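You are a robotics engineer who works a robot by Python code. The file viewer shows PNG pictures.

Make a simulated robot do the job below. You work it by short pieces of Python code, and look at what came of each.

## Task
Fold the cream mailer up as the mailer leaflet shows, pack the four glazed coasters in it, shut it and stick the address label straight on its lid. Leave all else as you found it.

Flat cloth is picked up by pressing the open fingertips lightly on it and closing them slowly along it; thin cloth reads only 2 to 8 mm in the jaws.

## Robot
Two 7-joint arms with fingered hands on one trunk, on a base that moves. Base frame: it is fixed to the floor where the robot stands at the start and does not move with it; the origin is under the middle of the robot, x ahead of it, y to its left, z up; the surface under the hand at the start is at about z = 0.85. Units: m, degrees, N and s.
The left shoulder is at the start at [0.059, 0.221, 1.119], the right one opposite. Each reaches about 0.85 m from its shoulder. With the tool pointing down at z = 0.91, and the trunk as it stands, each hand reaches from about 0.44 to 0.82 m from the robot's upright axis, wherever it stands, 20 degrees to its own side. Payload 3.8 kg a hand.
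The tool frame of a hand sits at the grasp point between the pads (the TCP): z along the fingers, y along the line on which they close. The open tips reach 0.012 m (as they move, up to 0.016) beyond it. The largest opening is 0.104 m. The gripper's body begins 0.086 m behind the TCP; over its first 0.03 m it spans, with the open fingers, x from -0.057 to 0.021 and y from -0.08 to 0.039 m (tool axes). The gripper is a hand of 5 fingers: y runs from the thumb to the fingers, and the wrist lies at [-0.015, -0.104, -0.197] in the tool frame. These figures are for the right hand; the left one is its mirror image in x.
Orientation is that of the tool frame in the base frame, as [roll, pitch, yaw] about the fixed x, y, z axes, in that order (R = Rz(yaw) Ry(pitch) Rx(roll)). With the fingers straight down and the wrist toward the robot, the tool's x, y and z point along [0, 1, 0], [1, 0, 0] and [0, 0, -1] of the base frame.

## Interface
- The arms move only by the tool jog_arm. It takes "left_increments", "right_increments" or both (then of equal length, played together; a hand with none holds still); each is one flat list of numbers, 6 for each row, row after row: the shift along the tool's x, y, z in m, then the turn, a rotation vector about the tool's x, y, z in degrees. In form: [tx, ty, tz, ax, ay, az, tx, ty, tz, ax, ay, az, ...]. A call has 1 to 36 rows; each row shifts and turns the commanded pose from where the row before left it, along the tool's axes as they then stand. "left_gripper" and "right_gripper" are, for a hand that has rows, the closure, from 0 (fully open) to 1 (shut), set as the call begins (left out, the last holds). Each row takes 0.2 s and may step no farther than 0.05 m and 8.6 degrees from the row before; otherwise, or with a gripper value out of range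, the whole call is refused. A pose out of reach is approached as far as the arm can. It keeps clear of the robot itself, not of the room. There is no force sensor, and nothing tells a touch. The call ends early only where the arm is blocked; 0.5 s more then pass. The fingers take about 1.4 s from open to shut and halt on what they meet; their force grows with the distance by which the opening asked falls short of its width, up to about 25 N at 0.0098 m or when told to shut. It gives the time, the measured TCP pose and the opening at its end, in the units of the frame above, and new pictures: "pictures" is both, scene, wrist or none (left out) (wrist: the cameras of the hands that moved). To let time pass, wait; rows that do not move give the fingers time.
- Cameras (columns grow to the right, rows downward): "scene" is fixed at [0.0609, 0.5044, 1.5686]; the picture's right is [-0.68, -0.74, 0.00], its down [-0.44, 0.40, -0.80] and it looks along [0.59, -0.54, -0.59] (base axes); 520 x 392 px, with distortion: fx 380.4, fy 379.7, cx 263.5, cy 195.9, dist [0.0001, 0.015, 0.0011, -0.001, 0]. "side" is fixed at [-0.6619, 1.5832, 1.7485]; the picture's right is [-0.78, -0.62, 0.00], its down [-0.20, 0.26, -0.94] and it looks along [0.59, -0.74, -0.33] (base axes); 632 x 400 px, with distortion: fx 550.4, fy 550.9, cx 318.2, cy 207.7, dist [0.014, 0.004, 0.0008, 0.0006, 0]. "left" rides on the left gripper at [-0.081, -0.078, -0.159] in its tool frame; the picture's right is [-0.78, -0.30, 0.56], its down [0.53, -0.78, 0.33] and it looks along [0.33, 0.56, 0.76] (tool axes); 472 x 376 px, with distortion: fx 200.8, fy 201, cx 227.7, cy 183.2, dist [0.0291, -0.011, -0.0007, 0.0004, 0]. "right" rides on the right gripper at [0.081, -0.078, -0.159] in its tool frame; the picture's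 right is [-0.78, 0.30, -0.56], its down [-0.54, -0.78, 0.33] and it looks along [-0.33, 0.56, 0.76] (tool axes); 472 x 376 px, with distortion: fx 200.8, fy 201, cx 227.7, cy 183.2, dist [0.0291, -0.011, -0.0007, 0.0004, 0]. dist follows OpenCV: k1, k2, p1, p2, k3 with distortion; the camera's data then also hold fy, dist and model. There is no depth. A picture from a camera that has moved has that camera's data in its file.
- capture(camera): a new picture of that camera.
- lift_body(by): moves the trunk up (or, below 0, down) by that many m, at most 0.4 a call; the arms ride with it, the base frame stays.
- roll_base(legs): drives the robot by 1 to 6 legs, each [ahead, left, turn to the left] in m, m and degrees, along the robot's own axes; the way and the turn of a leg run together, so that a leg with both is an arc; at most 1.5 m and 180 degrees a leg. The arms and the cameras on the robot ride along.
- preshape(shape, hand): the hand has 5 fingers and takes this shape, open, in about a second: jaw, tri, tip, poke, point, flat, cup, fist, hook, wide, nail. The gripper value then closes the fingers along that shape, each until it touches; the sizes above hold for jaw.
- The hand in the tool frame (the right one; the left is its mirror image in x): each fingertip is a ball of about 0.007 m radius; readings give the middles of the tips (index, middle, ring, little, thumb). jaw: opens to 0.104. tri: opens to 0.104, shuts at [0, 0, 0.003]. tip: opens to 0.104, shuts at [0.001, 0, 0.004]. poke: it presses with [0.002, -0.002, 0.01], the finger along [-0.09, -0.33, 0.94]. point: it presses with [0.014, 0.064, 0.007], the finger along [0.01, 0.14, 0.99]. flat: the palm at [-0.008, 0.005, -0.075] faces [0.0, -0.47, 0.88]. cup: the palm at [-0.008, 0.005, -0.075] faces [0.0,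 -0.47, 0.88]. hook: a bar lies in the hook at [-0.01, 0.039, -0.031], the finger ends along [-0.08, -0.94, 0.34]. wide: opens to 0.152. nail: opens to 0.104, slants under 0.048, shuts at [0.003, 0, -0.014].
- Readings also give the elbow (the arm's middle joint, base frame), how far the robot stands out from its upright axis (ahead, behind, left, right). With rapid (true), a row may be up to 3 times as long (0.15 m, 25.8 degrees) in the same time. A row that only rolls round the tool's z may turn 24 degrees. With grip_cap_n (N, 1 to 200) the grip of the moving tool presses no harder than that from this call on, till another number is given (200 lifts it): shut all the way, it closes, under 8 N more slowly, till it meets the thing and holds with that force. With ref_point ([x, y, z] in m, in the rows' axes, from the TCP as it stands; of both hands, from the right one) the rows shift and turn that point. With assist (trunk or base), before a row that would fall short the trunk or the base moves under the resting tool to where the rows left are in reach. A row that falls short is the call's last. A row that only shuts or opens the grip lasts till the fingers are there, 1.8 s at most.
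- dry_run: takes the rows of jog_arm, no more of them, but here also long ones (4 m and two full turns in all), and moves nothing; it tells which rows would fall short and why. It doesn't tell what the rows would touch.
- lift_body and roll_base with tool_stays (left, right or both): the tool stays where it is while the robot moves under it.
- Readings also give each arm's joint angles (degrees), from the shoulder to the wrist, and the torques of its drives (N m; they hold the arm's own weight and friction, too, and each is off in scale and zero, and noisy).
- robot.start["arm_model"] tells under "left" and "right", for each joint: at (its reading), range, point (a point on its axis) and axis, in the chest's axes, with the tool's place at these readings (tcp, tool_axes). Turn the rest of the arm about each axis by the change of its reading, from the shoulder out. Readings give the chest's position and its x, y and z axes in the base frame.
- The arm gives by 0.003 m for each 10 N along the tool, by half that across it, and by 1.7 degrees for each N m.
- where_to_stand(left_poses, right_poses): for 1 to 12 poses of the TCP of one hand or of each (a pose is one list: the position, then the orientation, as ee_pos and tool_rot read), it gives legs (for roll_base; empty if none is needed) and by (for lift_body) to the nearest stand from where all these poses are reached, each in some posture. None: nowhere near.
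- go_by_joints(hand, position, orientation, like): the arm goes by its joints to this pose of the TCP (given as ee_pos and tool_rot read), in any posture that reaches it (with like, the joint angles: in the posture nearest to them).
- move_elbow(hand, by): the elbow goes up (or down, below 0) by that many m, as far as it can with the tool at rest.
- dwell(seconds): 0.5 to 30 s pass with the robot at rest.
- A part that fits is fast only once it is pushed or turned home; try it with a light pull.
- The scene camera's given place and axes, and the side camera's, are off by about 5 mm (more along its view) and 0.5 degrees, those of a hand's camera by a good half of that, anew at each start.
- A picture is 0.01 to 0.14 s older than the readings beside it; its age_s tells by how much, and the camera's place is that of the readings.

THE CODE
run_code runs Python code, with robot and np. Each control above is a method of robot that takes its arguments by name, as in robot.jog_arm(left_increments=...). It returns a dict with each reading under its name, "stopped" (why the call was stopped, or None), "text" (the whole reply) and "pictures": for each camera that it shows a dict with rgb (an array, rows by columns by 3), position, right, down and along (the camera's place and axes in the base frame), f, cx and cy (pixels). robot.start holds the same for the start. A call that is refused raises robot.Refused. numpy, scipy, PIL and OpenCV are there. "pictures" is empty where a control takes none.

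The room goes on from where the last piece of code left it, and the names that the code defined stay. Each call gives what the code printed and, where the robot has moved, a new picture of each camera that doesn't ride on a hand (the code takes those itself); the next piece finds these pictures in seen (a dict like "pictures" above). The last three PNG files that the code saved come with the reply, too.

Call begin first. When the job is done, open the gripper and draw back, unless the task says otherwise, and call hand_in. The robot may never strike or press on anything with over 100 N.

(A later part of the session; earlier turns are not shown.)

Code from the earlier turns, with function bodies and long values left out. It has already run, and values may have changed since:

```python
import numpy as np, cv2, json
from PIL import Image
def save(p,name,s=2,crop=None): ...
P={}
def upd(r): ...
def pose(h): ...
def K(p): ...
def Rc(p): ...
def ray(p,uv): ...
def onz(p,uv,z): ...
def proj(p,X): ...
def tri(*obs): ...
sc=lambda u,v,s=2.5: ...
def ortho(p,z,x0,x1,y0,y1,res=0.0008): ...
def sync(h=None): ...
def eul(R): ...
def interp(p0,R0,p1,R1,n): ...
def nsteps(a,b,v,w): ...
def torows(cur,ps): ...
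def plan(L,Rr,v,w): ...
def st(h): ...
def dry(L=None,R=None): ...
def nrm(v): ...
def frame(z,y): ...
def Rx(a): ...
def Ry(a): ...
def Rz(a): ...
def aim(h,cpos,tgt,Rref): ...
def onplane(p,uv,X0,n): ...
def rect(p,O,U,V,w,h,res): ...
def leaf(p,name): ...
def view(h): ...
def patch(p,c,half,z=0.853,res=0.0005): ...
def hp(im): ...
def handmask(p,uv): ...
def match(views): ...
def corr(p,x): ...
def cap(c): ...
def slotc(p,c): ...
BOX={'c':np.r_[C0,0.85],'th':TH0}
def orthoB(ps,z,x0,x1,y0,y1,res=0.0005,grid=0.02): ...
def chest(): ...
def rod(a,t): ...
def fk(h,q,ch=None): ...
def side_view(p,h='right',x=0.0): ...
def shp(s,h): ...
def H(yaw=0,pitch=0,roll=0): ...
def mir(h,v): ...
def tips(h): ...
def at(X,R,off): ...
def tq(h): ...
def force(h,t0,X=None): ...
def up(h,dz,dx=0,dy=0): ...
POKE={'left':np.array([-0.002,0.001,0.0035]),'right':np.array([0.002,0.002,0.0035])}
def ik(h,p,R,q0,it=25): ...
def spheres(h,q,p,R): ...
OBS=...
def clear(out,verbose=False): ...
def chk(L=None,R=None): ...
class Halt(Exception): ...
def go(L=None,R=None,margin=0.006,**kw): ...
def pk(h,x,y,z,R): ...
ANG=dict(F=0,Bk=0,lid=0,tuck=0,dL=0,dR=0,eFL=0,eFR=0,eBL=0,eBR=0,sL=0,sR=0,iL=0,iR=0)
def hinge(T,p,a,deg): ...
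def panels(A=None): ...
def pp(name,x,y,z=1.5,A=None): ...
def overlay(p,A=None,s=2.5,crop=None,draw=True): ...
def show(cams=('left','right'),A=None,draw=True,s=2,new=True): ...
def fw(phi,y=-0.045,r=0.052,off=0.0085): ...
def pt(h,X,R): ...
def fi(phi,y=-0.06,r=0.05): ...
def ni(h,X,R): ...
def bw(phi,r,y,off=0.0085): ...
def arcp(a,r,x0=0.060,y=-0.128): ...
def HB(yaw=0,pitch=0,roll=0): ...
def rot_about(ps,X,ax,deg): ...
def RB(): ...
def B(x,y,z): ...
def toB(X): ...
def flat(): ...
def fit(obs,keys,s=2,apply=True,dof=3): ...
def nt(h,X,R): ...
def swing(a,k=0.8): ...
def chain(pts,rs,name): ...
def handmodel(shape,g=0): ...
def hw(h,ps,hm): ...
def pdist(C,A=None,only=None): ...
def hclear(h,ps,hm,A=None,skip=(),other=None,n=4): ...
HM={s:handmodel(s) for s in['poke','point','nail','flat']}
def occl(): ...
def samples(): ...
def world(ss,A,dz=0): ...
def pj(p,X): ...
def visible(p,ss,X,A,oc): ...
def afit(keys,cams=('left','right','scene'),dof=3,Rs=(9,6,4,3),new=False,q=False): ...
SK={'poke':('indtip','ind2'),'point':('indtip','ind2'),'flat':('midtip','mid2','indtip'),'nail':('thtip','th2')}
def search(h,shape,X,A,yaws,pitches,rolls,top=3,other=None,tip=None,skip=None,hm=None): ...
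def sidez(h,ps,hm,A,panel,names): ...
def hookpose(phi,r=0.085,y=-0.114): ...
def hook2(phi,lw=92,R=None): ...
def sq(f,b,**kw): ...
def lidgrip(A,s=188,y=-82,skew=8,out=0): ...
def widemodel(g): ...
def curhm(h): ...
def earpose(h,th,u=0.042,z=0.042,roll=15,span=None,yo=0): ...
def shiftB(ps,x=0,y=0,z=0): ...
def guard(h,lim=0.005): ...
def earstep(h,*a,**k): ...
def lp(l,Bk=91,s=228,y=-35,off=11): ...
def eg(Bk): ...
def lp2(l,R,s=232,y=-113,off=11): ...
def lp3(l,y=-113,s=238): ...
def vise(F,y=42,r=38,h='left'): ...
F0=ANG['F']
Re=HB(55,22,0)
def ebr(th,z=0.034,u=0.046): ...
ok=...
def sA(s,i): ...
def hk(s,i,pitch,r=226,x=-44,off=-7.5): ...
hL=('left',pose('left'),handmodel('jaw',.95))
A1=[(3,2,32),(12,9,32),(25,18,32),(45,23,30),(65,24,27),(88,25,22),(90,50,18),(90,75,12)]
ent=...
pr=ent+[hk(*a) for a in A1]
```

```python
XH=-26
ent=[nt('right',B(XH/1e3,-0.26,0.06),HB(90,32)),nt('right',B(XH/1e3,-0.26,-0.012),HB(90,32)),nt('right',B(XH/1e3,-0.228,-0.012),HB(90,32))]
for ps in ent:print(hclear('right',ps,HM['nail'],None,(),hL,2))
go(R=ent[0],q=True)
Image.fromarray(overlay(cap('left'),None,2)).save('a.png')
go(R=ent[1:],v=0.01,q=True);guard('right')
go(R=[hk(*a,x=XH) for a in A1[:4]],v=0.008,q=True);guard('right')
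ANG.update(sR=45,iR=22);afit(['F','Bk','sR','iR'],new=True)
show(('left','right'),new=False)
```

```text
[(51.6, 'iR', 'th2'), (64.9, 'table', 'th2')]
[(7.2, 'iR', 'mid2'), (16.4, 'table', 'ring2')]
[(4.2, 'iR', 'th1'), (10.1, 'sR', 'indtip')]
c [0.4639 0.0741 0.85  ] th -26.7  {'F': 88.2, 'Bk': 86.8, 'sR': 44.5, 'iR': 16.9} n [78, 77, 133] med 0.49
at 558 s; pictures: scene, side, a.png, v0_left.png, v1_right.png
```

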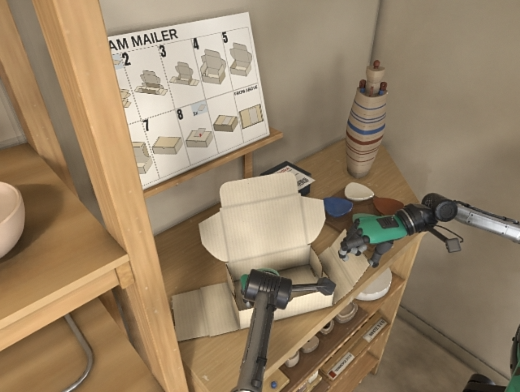

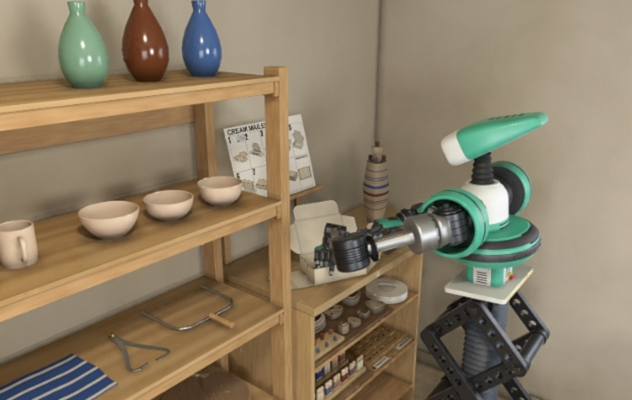

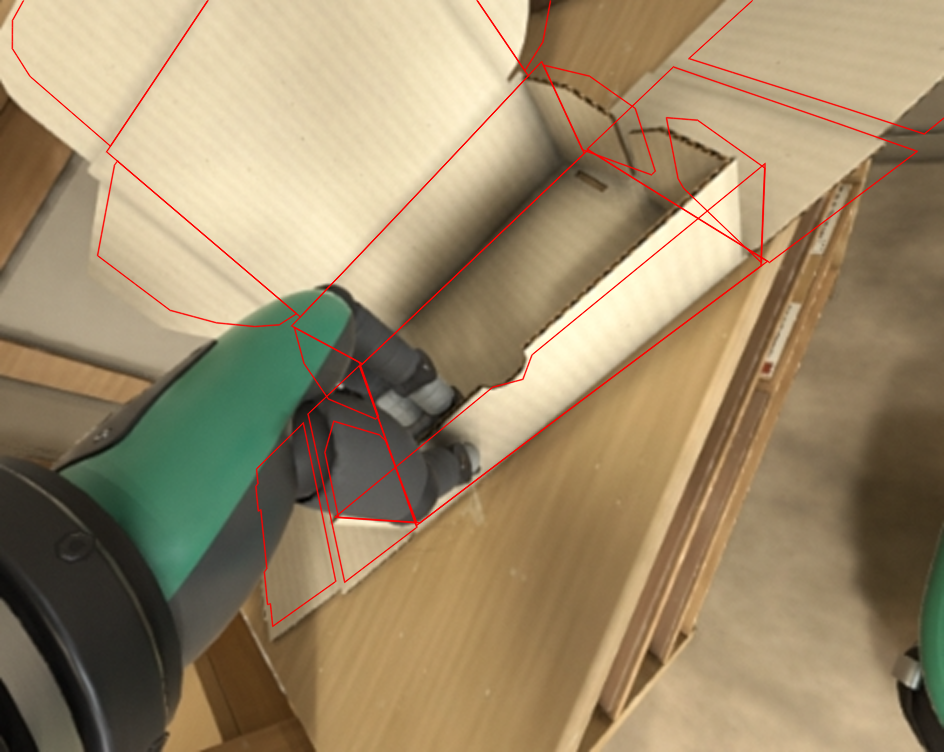

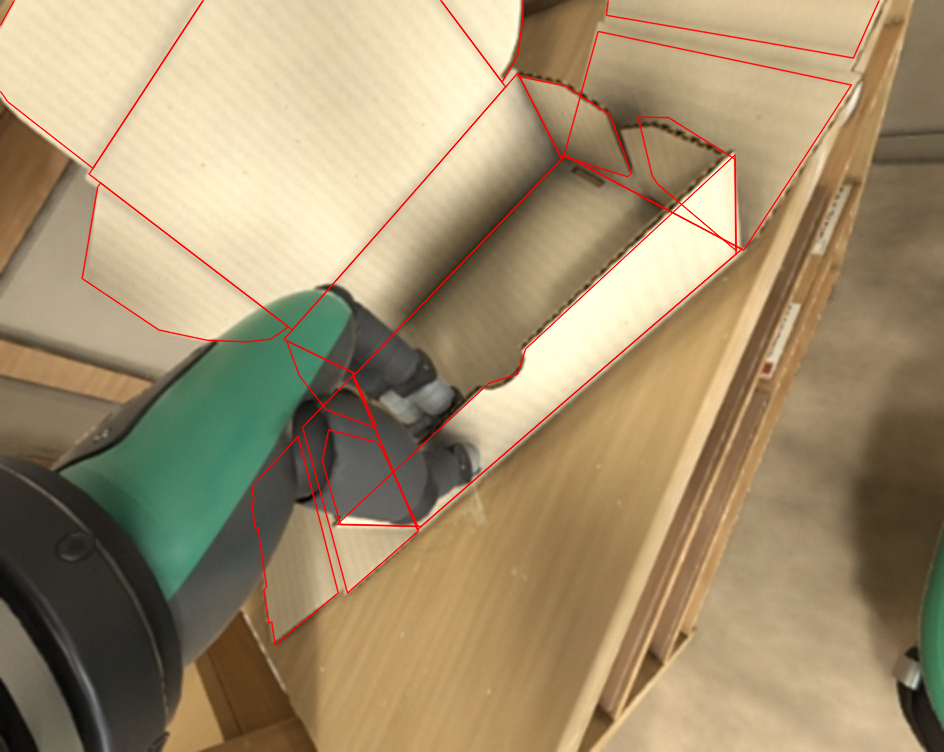

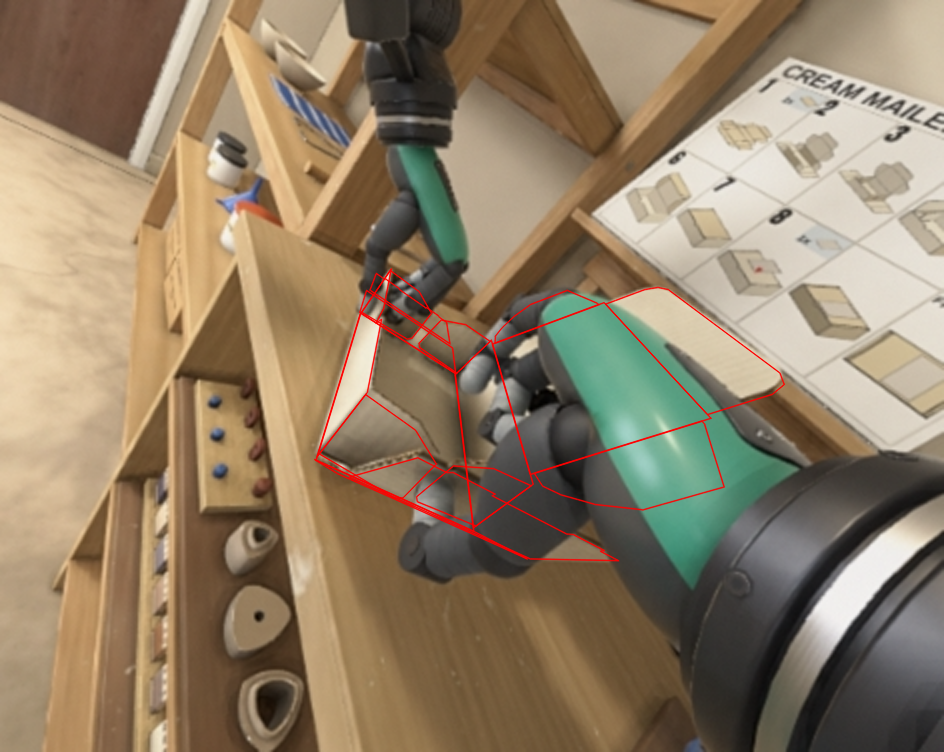

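```python
print(BOX,ANG)
st('left');st('right')
```

```text
{'c': array([0.4639, 0.0741, 0.85  ]), 'th': -26.72495703413296, 'tilt': array([0., 0.])} {'F': 88.2, 'Bk': 86.8, 'lid': -26.3, 'tuck': 0, 'dL': 1.6, 'dR': 5.5, 'eFL': 89.0, 'eFR': 80.3, 'eBL': 92.8, 'eBR': 84.4, 'sL': 0, 'sR': 44.5, 'iL': 0, 'iR': 16.9}
left p [0.426 0.142 0.894] err mm [ 1.1 -0.1  2.5] rot err [ 0.2 -0.2 -0. ] w 0.0001 q [79.5, 55.9, -91.1, 107.8, 65.7, -42.9, 18.7] elb [0.1229, 0.4493, 1.1567]
right p [ 0.3595 -0.045   0.9458] err mm [ 0.3 -0.8  0.8] rot err [-0.1 -0.   0.3] w 0.0437 q [9.4, 42.1, -19.9, 125.6, 68.1, -44.9, -25.6] elb [0.0212, -0.4092, 0.9865]
at 558 s; pictures: none, as the robot has not moved
```

```python
ANG['eFR']=87;ANG['eBR']=87
show(('left','right','scene'))
print(OBS)
print(A1, HM.keys(), SK)
```

```text
{'shelf': ([0.425, 0.345, 0], [0.9, 1.5, 1.8]), 'ledge': ([0.695, -0.165, 1.085], [0.85, 0.29, 1.105]), 'leaflet': ([0.715, -0.14, 1.1], [0.85, 0.275, 1.4]), 'beam': ([0.79, -0.16, 1.04], [0.85, 0.29, 1.1]), 'wall': ([0.82, -1, 0], [1, 1, 2]), 'table': ([0.345, -0.55, 0.3], [0.85, 0.33, 0.85]), 'disp': ([0.645, -0.29, 0.85], [0.8, -0.165, 0.93]), 'vase': ([0.6, -0.56, 0.85], [0.73, -0.42, 1.3]), 'coasters': ([0.39, -0.42, 0.85], [0.615, -0.205, 0.893])}
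[(3, 2, 32), (12, 9, 32), (25, 18, 32), (45, 23, 30), (65, 24, 27), (88, 25, 22), (90, 50, 18), (90, 75, 12)] dict_keys(['poke', 'point', 'nail', 'flat']) {'poke': ('indtip', 'ind2'), 'point': ('indtip', 'ind2'), 'flat': ('midtip', 'mid2', 'indtip'), 'nail': ('thtip', 'th2')}
at 558 s; pictures: v0_left.png, v1_right.png, v2_scene.png
```

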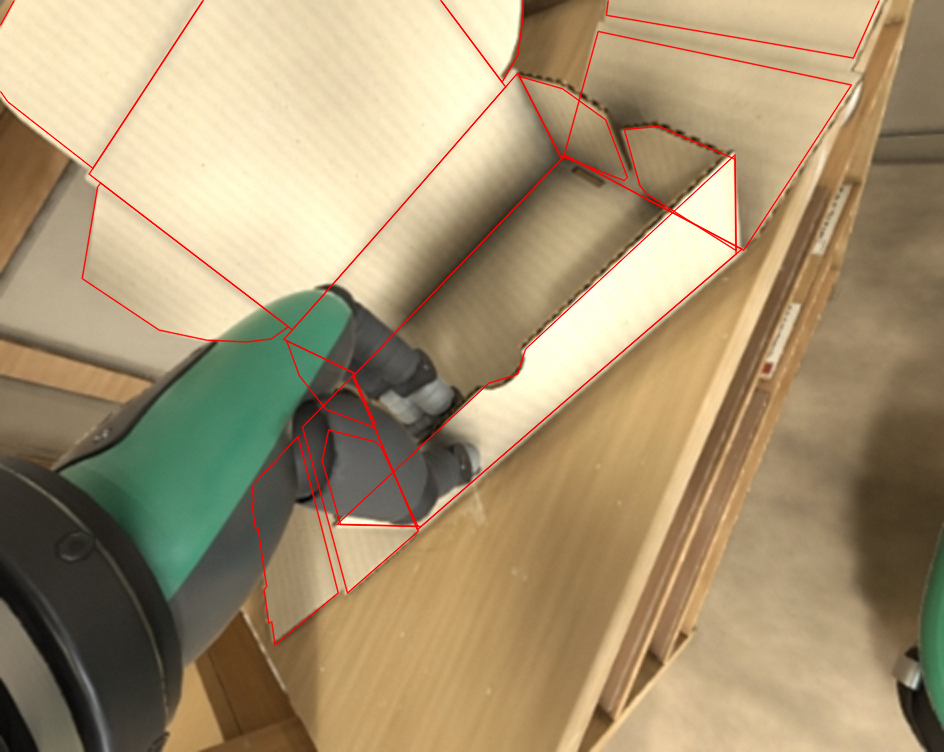

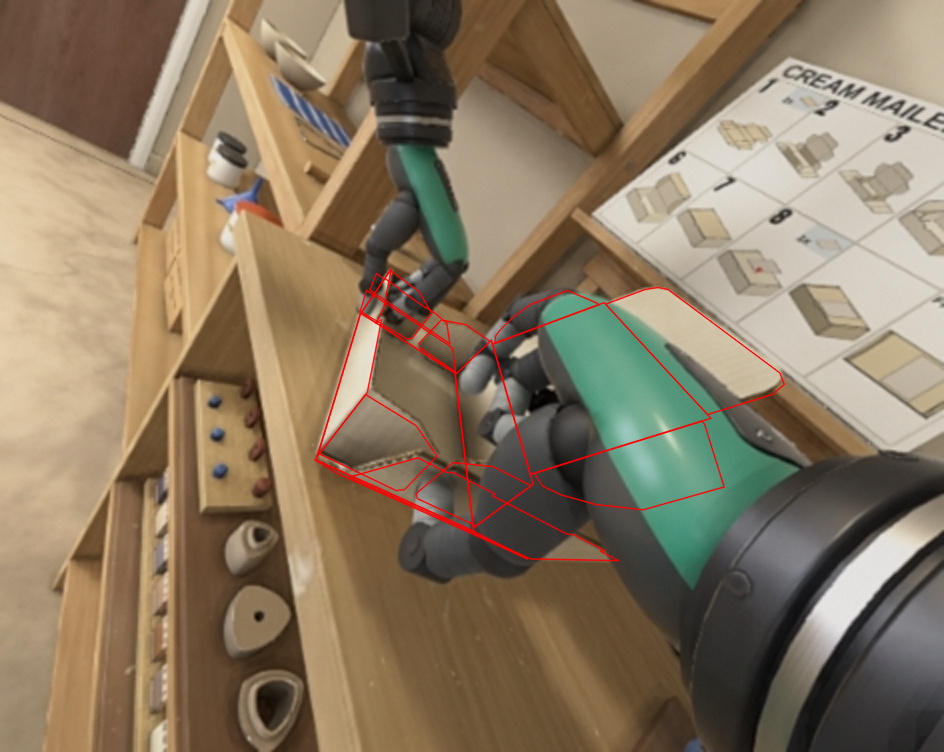

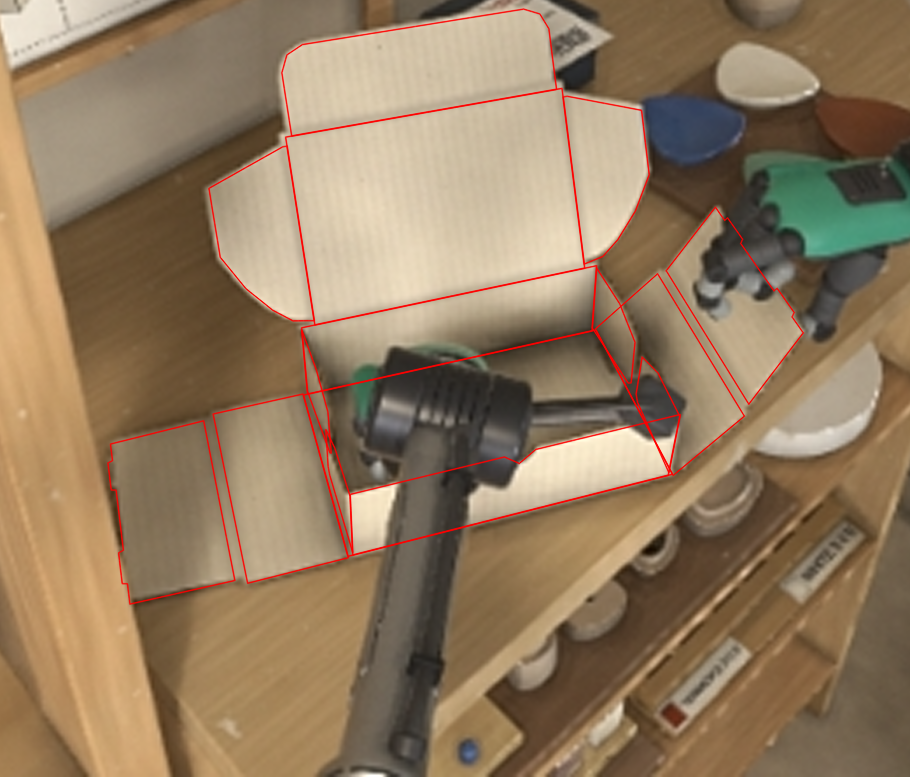

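```python
HJ=handmodel('jaw',1);OL=('left',pose('left'),HJ)
for s,i,p in [(45,20,30),(65,24,27),(88,25,22),(90,50,18),(90,60,18),(90,75,12),(90,75,0),(90,90,0),(90,110,-10)]:
    ps=hk(s,i,p,x=XH)
    print(s,i,p,np.round(ps[0],3),hclear('right',ps,HM['nail'],sA(s,i),SK['nail'],OL,4))
print(toB(pose('right')[0]))
```

```text
45 20 30 [ 0.372 -0.05   0.943] [(11.3, 'iR', 'ring2'), (57.7, 'eFR', 'indtip'), (64.2, 'sR', 'th1'), (68.1, 'F', 'indtip')]
65 24 27 [ 0.39  -0.015  0.963] [(9.5, 'iR', 'mid2'), (57.7, 'sR', 'th1'), (72.2, 'eFR', 'indtip'), (75.7, 'dR', 'lit2')]
88 25 22 [0.411 0.027 0.966] [(10.9, 'iR', 'mid2'), (50.1, 'other ind0', 'ind2'), (50.4, 'sR', 'th1'), (53.9, 'eFR', 'th1')]
90 50 18 [0.422 0.049 0.953] [(14.9, 'iR', 'mid2'), (20.6, 'other ind0', 'ind2'), (41.0, 'sR', 'th1'), (43.8, 'eFR', 'th1')]
90 60 18 [0.425 0.055 0.947] [(12.9, 'other ind0', 'ind1'), (14.5, 'iR', 'th1'), (36.5, 'sR', 'th1'), (39.0, 'eFR', 'th1')]
90 75 12 [0.429 0.061 0.932] [(-2.8, 'other ind0', 'ind1'), (11.4, 'iR', 'th1'), (32.3, 'sR', 'th1'), (34.3, 'eFR', 'th1')]
90 75 0 [0.427 0.059 0.926] [(-8.5, 'other ind0', 'ind1'), (15.4, 'iR', 'th1'), (37.5, 'sR', 'th1'), (39.5, 'eFR', 'th1')]
90 90 0 [0.43  0.063 0.913] [(-9.1, 'other ind0', 'ind0'), (10.3, 'iR', 'th1'), (30.7, 'sR', 'th1'), (32.0, 'eFR', 'th1')]
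90 110 -10 [0.429 0.061 0.89 ] [(-6.4, 'other ind0', 'ind0'), (6.3, 'iR', 'th1'), (26.1, 'sR', 'th1'), (26.4, 'eFR', 'th1')]
[-0.0397 -0.1534  0.0958]
at 558 s; pictures: none, as the robot has not moved
```

```python
go(R=[hk(50,21,30,x=XH),hk(65,24,27,x=XH),hk(77,25,24,x=XH),hk(88,25,22,x=XH)],v=0.025,w=6)
ANG['sR']=88;ANG['iR']=25
show(('left','right','scene'))
```

```text
right p [0.4113 0.0261 0.9663] err mm [-0.1 -0.8 -0. ] rot err [-0.3 -0.1  0.3] w 0.0438 q [34.4, 28.7, -34.4, 111.3, 60.1, -59.2, -17.3] elb [0.1257, -0.3425, 0.9861]
at 559 s; pictures: scene, side, v0_left.png, v1_right.png, v2_scene.png
```

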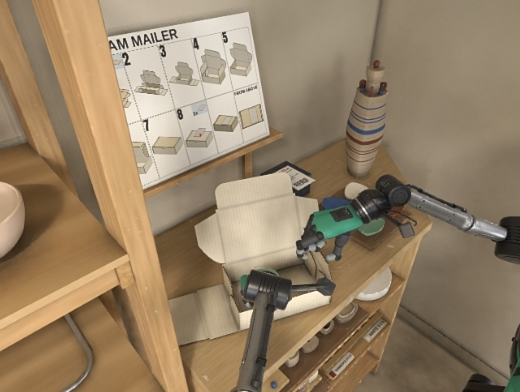

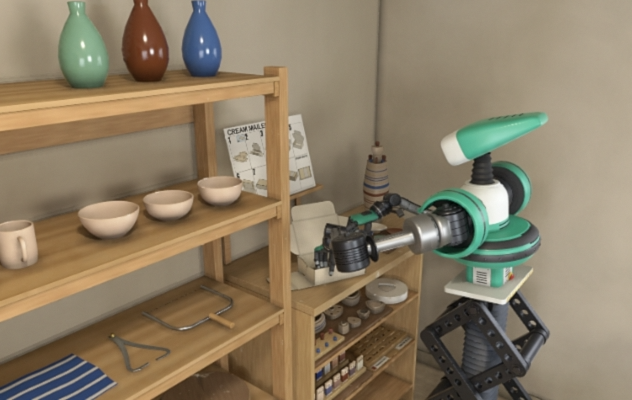

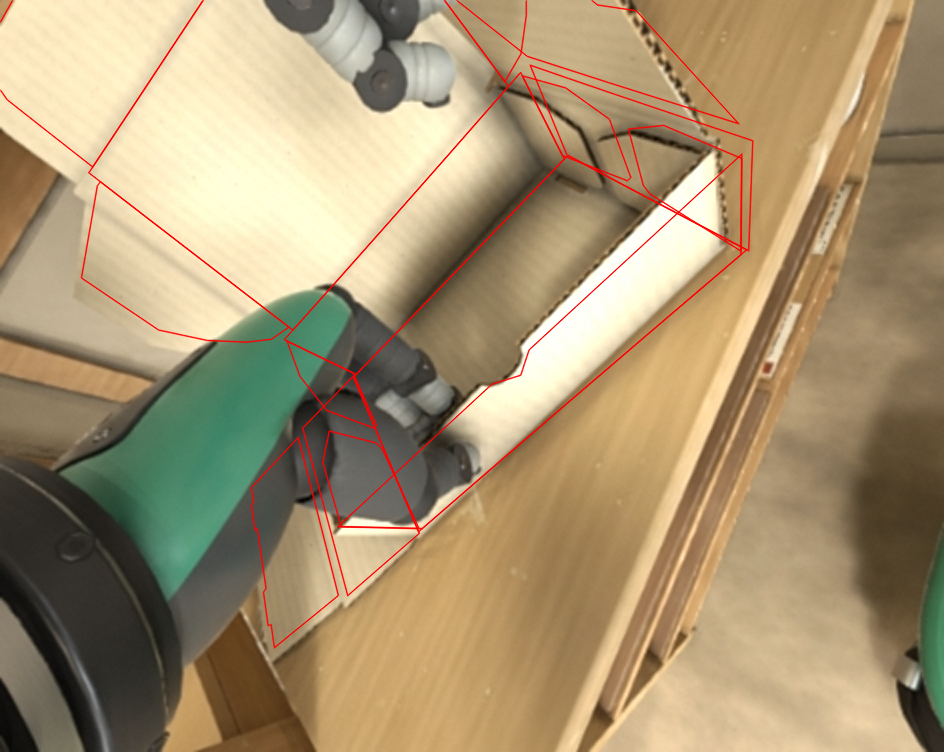

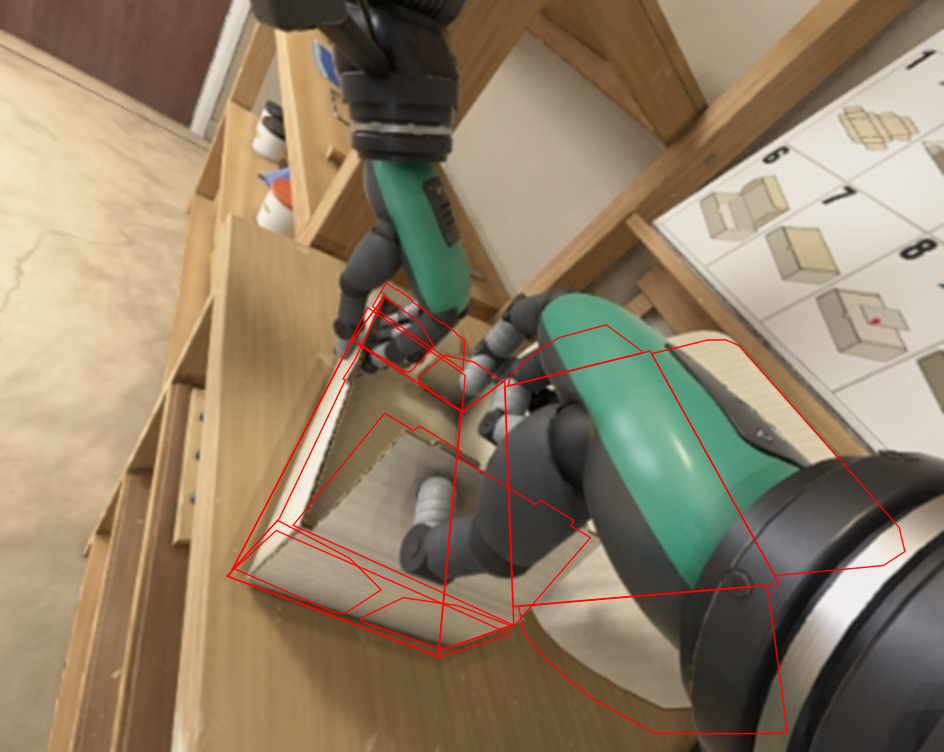

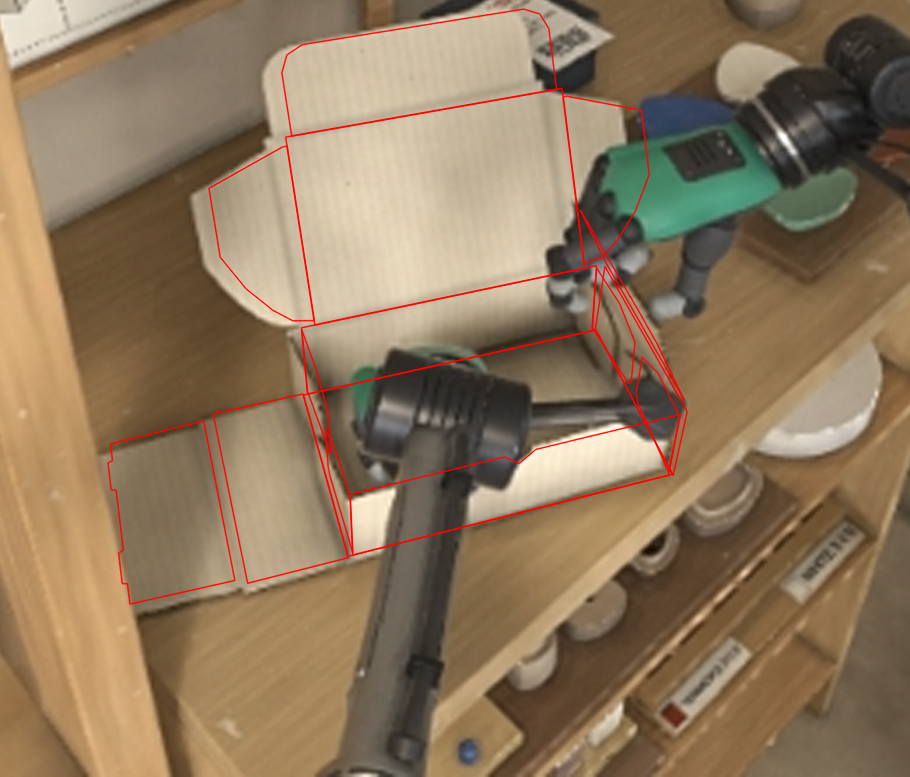

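```python
BOX['th']+=3;BOX['c']=BOX['c']+np.array([0.001,0.003,0])
afit(['sR','iR','F','Bk','eFR','eBR'],('left','right','scene'))
show(('left','right','scene'),new=False)
print(toB(pose('left')[0]),toB(pose('right')[0]))
```

```text
c [0.4701 0.0766 0.85  ] th -23.5  {'sR': 90.5, 'iR': 14.7, 'F': 86.2, 'Bk': 86.4, 'eFR': 93.8, 'eBR': 91.3} n [82, 75, 110] med 0.29
[-0.0663  0.042   0.043 ] [-0.0338 -0.0697  0.1163]
at 559 s; pictures: v0_left.png, v1_right.png, v2_scene.png
```

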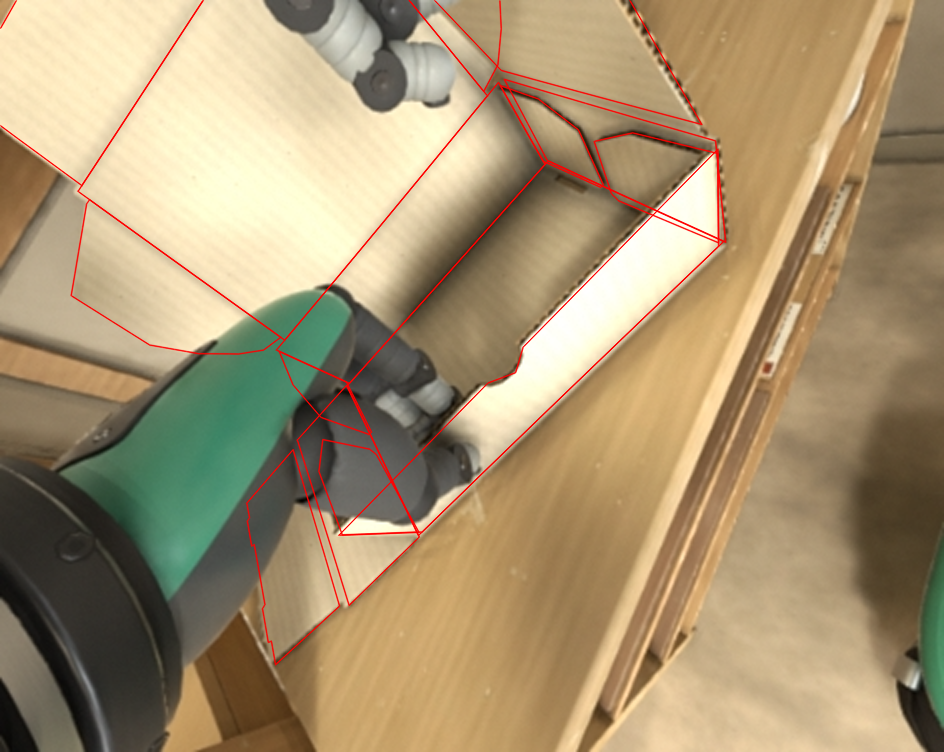

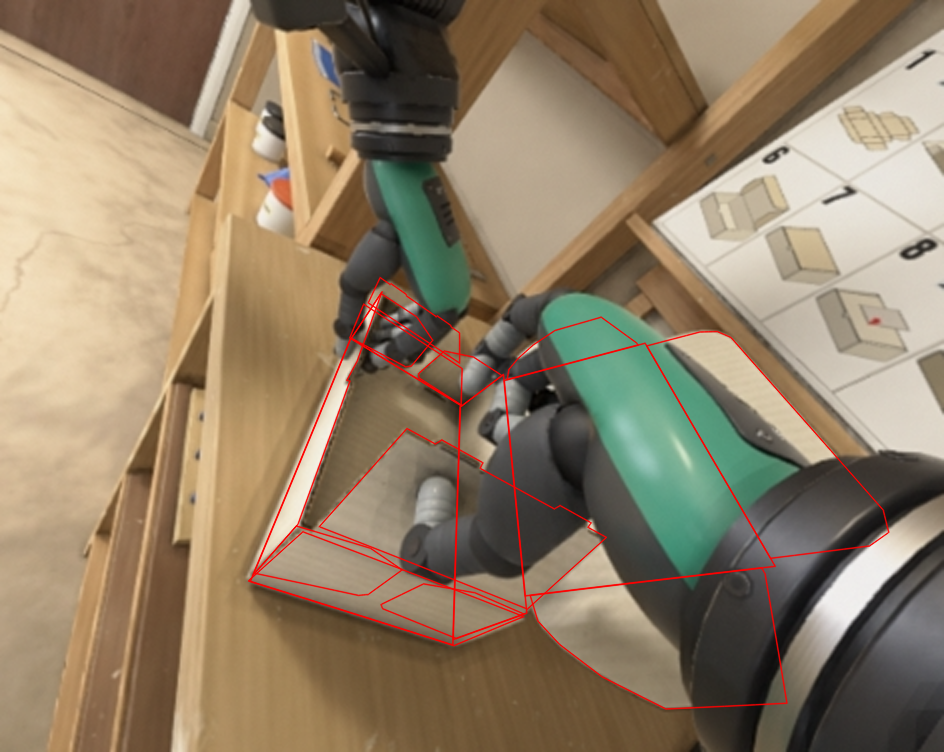

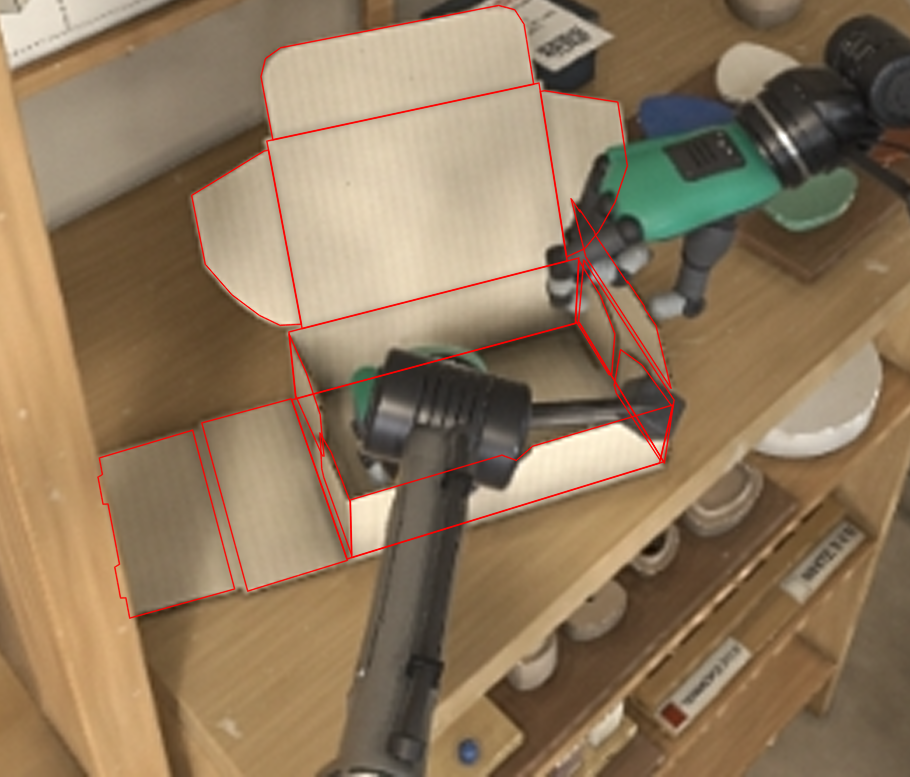

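```python
OL=('left',pose('left'),HJ)
XH=-30
for s,i,p in [(90,35,22),(90,50,22),(90,60,25),(90,70,28),(90,80,30)]:
    ps=hk(s,i,p,r=220,x=XH)
    print(s,i,p,np.round(ps[0],3),hclear('right',ps,HM['nail'],sA(s,i),SK['nail'],OL,3))
go(R=[hk(90,25,22,r=223,x=XH),hk(90,35,22,r=220,x=XH),hk(90,50,22,r=220,x=XH),hk(90,60,25,r=220,x=XH)],v=0.02,w=6)
ANG['sR']=91;ANG['iR']=55
upd(robot.dwell(seconds=4))
afit(['sR','iR','F','Bk','eFR','eBR'],('left','right','scene'),new=True)
show(('left','right','scene'),new=False)
```

```text
90 35 22 [0.42  0.037 0.958] [(5.8, 'iR', 'mid2'), (35.9, 'other ind0', 'ind2'), (41.0, 'sR', 'th1')]
90 50 22 [0.425 0.046 0.952] [(10.4, 'iR', 'mid2'), (24.1, 'other ind0', 'ind2'), (34.9, 'sR', 'th1')]
90 60 25 [0.427 0.052 0.948] [(12.1, 'iR', 'th1'), (19.4, 'other ind0', 'ind2'), (29.1, 'sR', 'th1')]
90 70 28 [0.429 0.057 0.943] [(7.2, 'iR', 'th1'), (15.6, 'other ind0', 'ind2'), (23.2, 'eFR', 'th1')]
90 80 30 [0.431 0.06  0.937] [(2.1, 'iR', 'th1'), (12.4, 'other ind0', 'ind2'), (17.1, 'eFR', 'th1')]
right p [0.4245 0.0506 0.9495] err mm [-2.6 -1.5  1.6] rot err [-0.1 -0.2  0.2] w 0.0435 q [35.2, 24.8, -36.2, 103.8, 63.8, -54.6, -25.8] elb [0.1316, -0.3243, 0.983]
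c [0.4689 0.0774 0.85  ] th -23.0  {'sR': 91.3, 'iR': 53.7, 'F': 86.6, 'Bk': 86.4, 'eFR': 93.6, 'eBR': 88.9} n [64, 66, 98] med 0.27
at 565 s; pictures: scene, side, v0_left.png, v1_right.png, v2_scene.png
```

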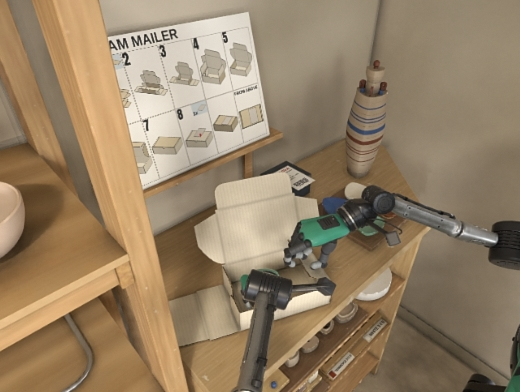

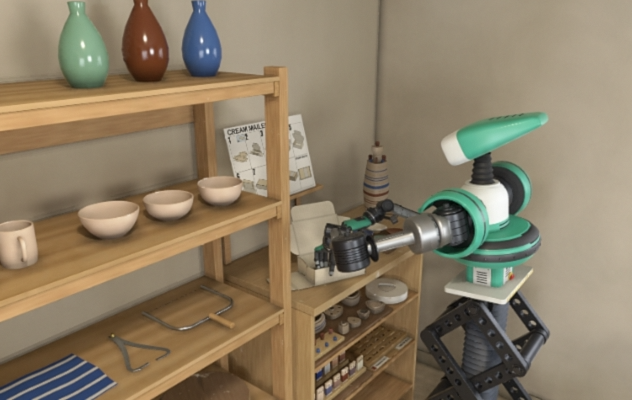

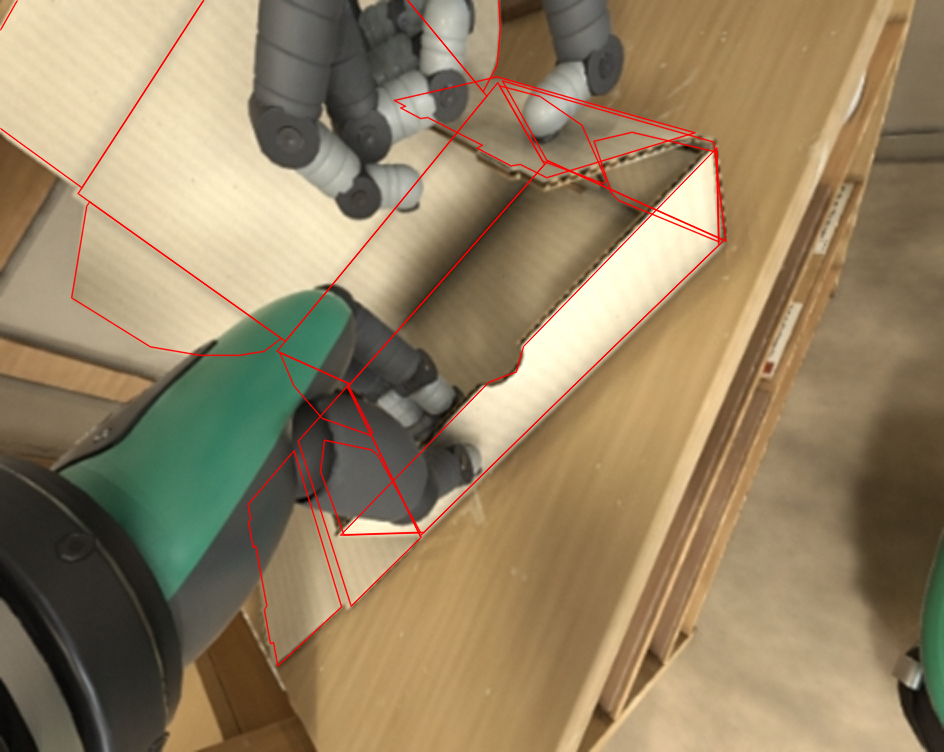

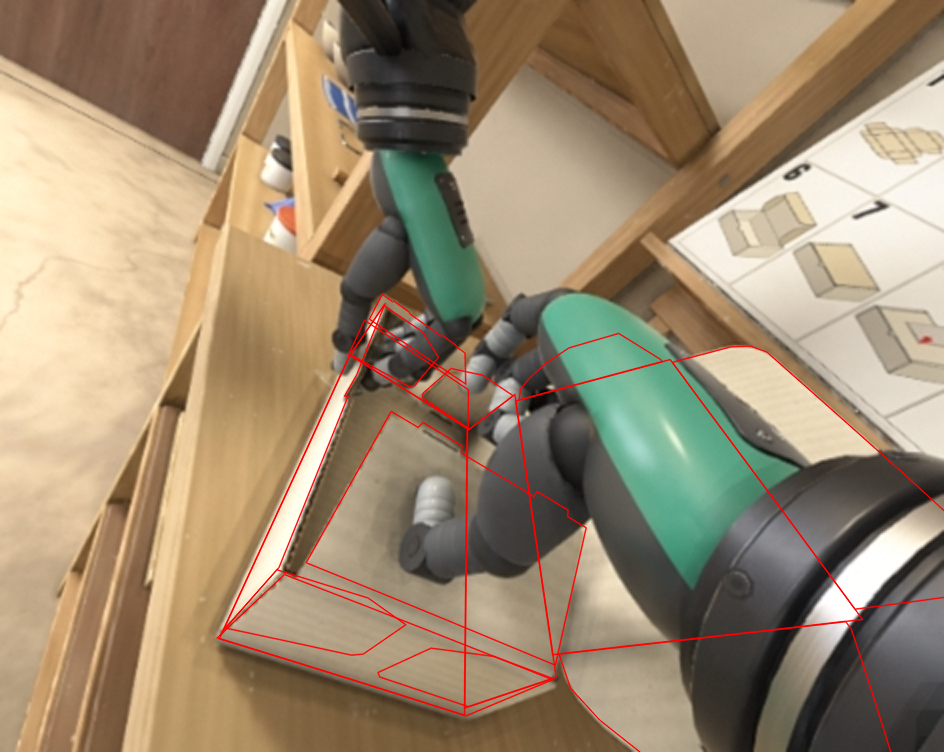

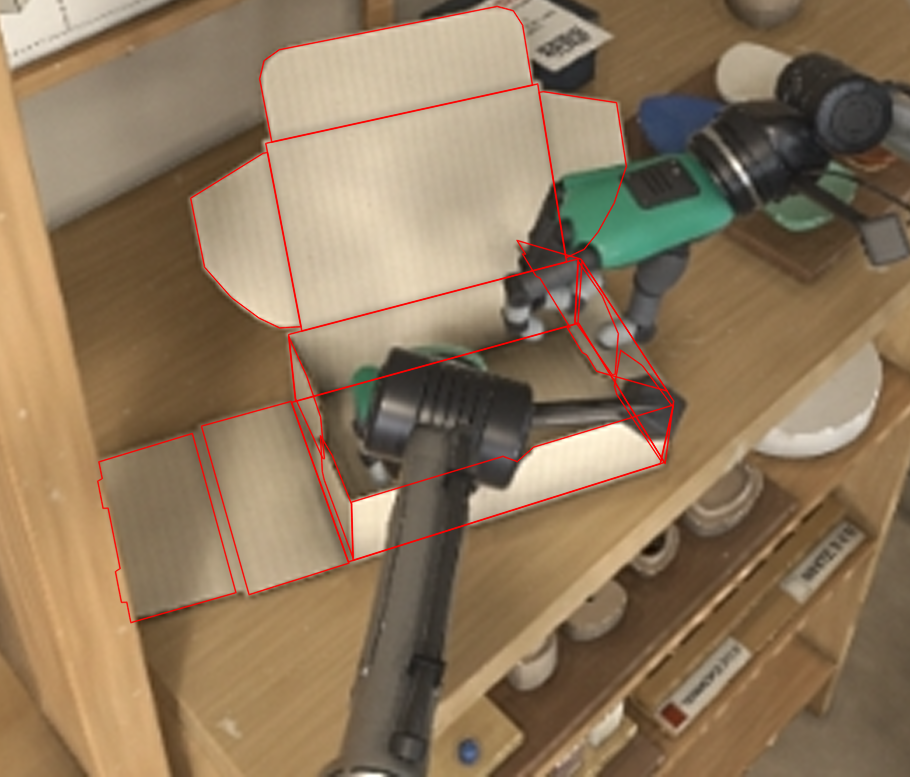

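```python
go(R=[hk(91,70,26,r=222,x=XH),hk(91,82,26,r=223,x=XH)],v=0.02,w=6)
upd(robot.dwell(seconds=5))
ANG['iR']=78
afit(['sR','iR','F','Bk','eFR','eBR'],('left','right','scene'),new=True)
Image.fromarray(overlay(P['left'],None,2,None,True)).save('a.png')
go(R=[hk(90,70,26,r=222,x=XH),hk(85,55,26,r=222,x=XH),hk(75,45,26,r=222,x=XH),hk(62,35,26,r=222,x=XH),hk(55,28,26,r=222,x=XH)],v=0.03,w=6)
ANG['sR']=68;ANG['iR']=40
show(('left','scene'))
```

```text
right p [0.4298 0.0652 0.9338] err mm [-1.8 -0.3  0.8] rot err [-0.1  0.   0.3] w 0.0427 q [34.9, 22.6, -37.5, 100.4, 64.1, -52.1, -28.7] elb [0.1339, -0.3159, 0.9771]
c [0.469  0.0768 0.85  ] th -22.9  {'sR': 91.6, 'iR': 79.1, 'F': 86.8, 'Bk': 86.2, 'eFR': 98.1, 'eBR': 80.7} n [58, 64, 94] med 0.41
right p [ 0.3896 -0.0304  0.9529] err mm [-2.3 -0.7  1. ] rot err [ 0.1 -0.3 -0. ] w 0.0428 q [24.1, 38.5, -26.4, 115.0, 75.8, -53.7, -31.8] elb [0.0805, -0.3899, 0.9897]
at 572 s; pictures: scene, side, a.png, v0_left.png, v1_scene.png
```

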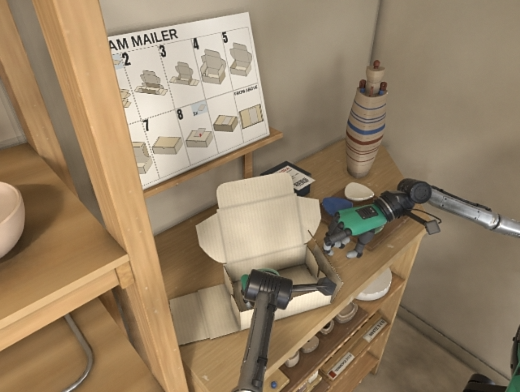

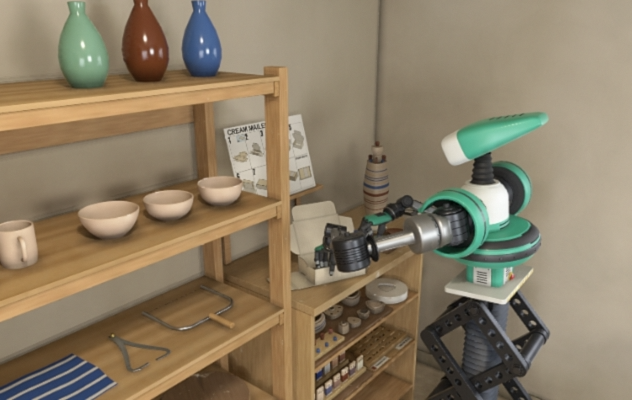

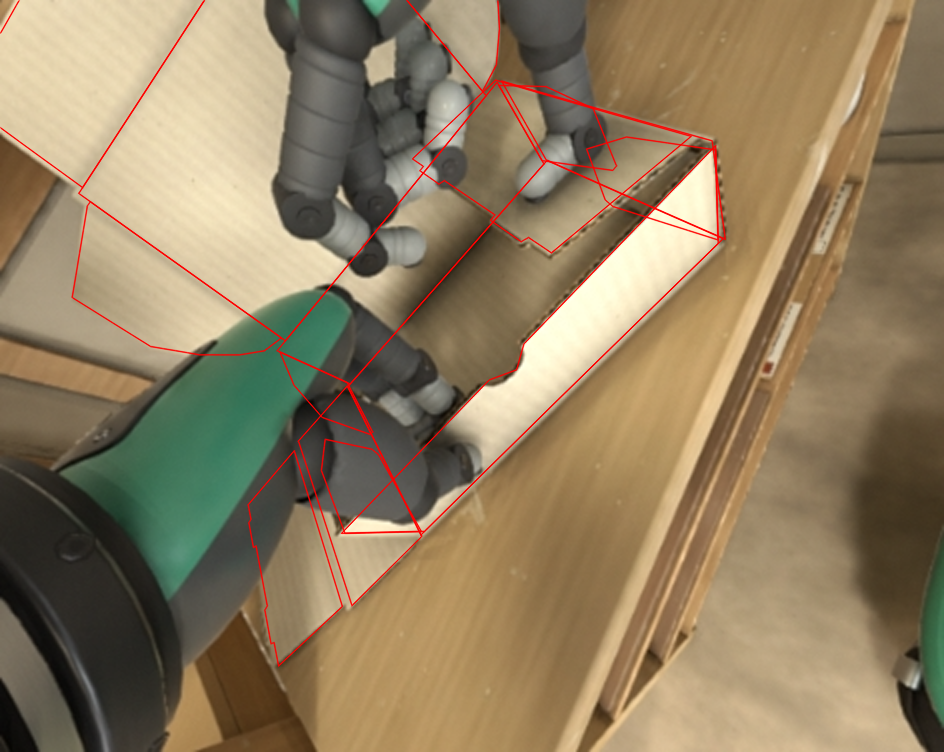

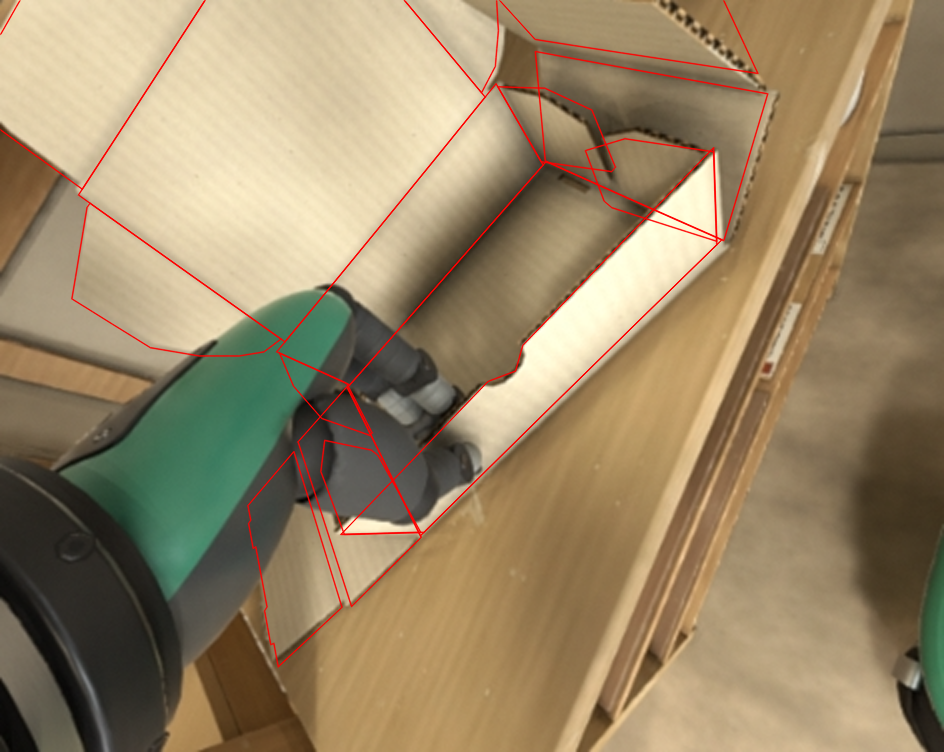

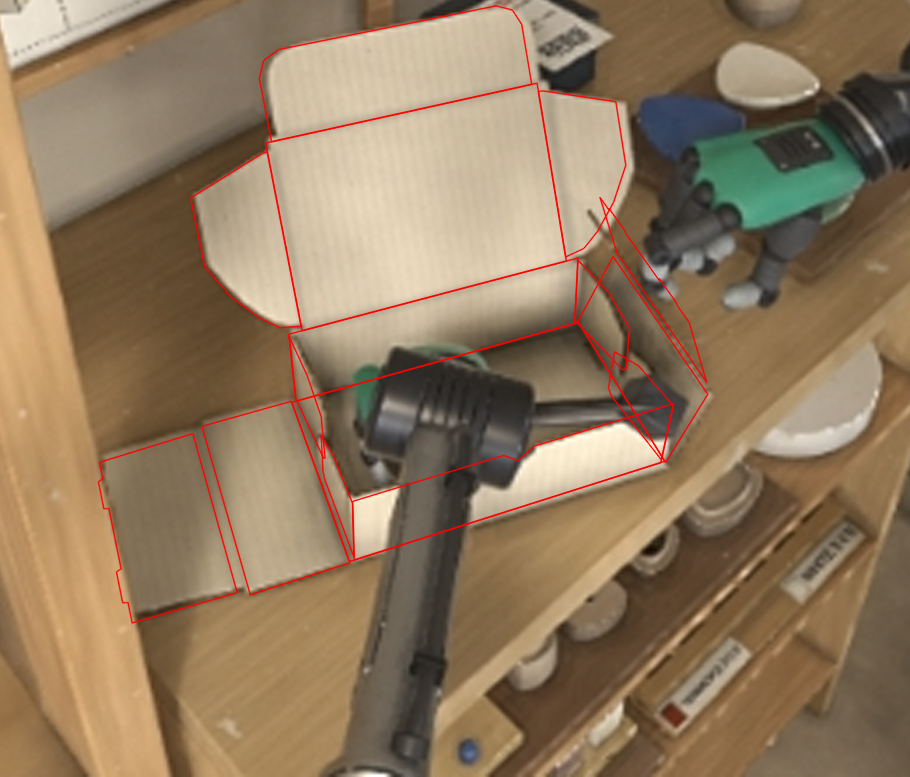

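```python
up('right',0.03,-0.005,-0.015)
shp('jaw','right')
ANG.update(sR=68,iR=54,eFR=88,eBR=86)
afit(['sR','iR','F','Bk','eFR','eBR'],('left','right','scene'),new=True)
show(('left','right','scene'),new=False)
st('right');print(tips('right'))
```

```text
c [0.468  0.0765 0.85  ] th -24.2  {'sR': 67.1, 'iR': 57.0, 'F': 86.7, 'Bk': 86.3, 'eFR': 90.1, 'eBR': 88.0} n [82, 67, 112] med 0.30
right p [ 0.3902 -0.031   0.9526] err mm [-1.7 -1.3  0.7] rot err [ 0.1 -0.1  0.1] w 0.1004 q [24.3, 38.4, -26.5, 114.9, 75.8, -53.8, -31.8] elb [0.0798, -0.3902, 0.9914]
[[ 0.4053  0.0198  0.9752]
 [ 0.42    0.0123  0.9734]
 [ 0.4343  0.0006  0.9743]
 [ 0.4452 -0.0131  0.9874]
 [ 0.369  -0.0783  0.9247]]
at 573 s; pictures: scene, side, v0_left.png, v1_right.png, v2_scene.png
```

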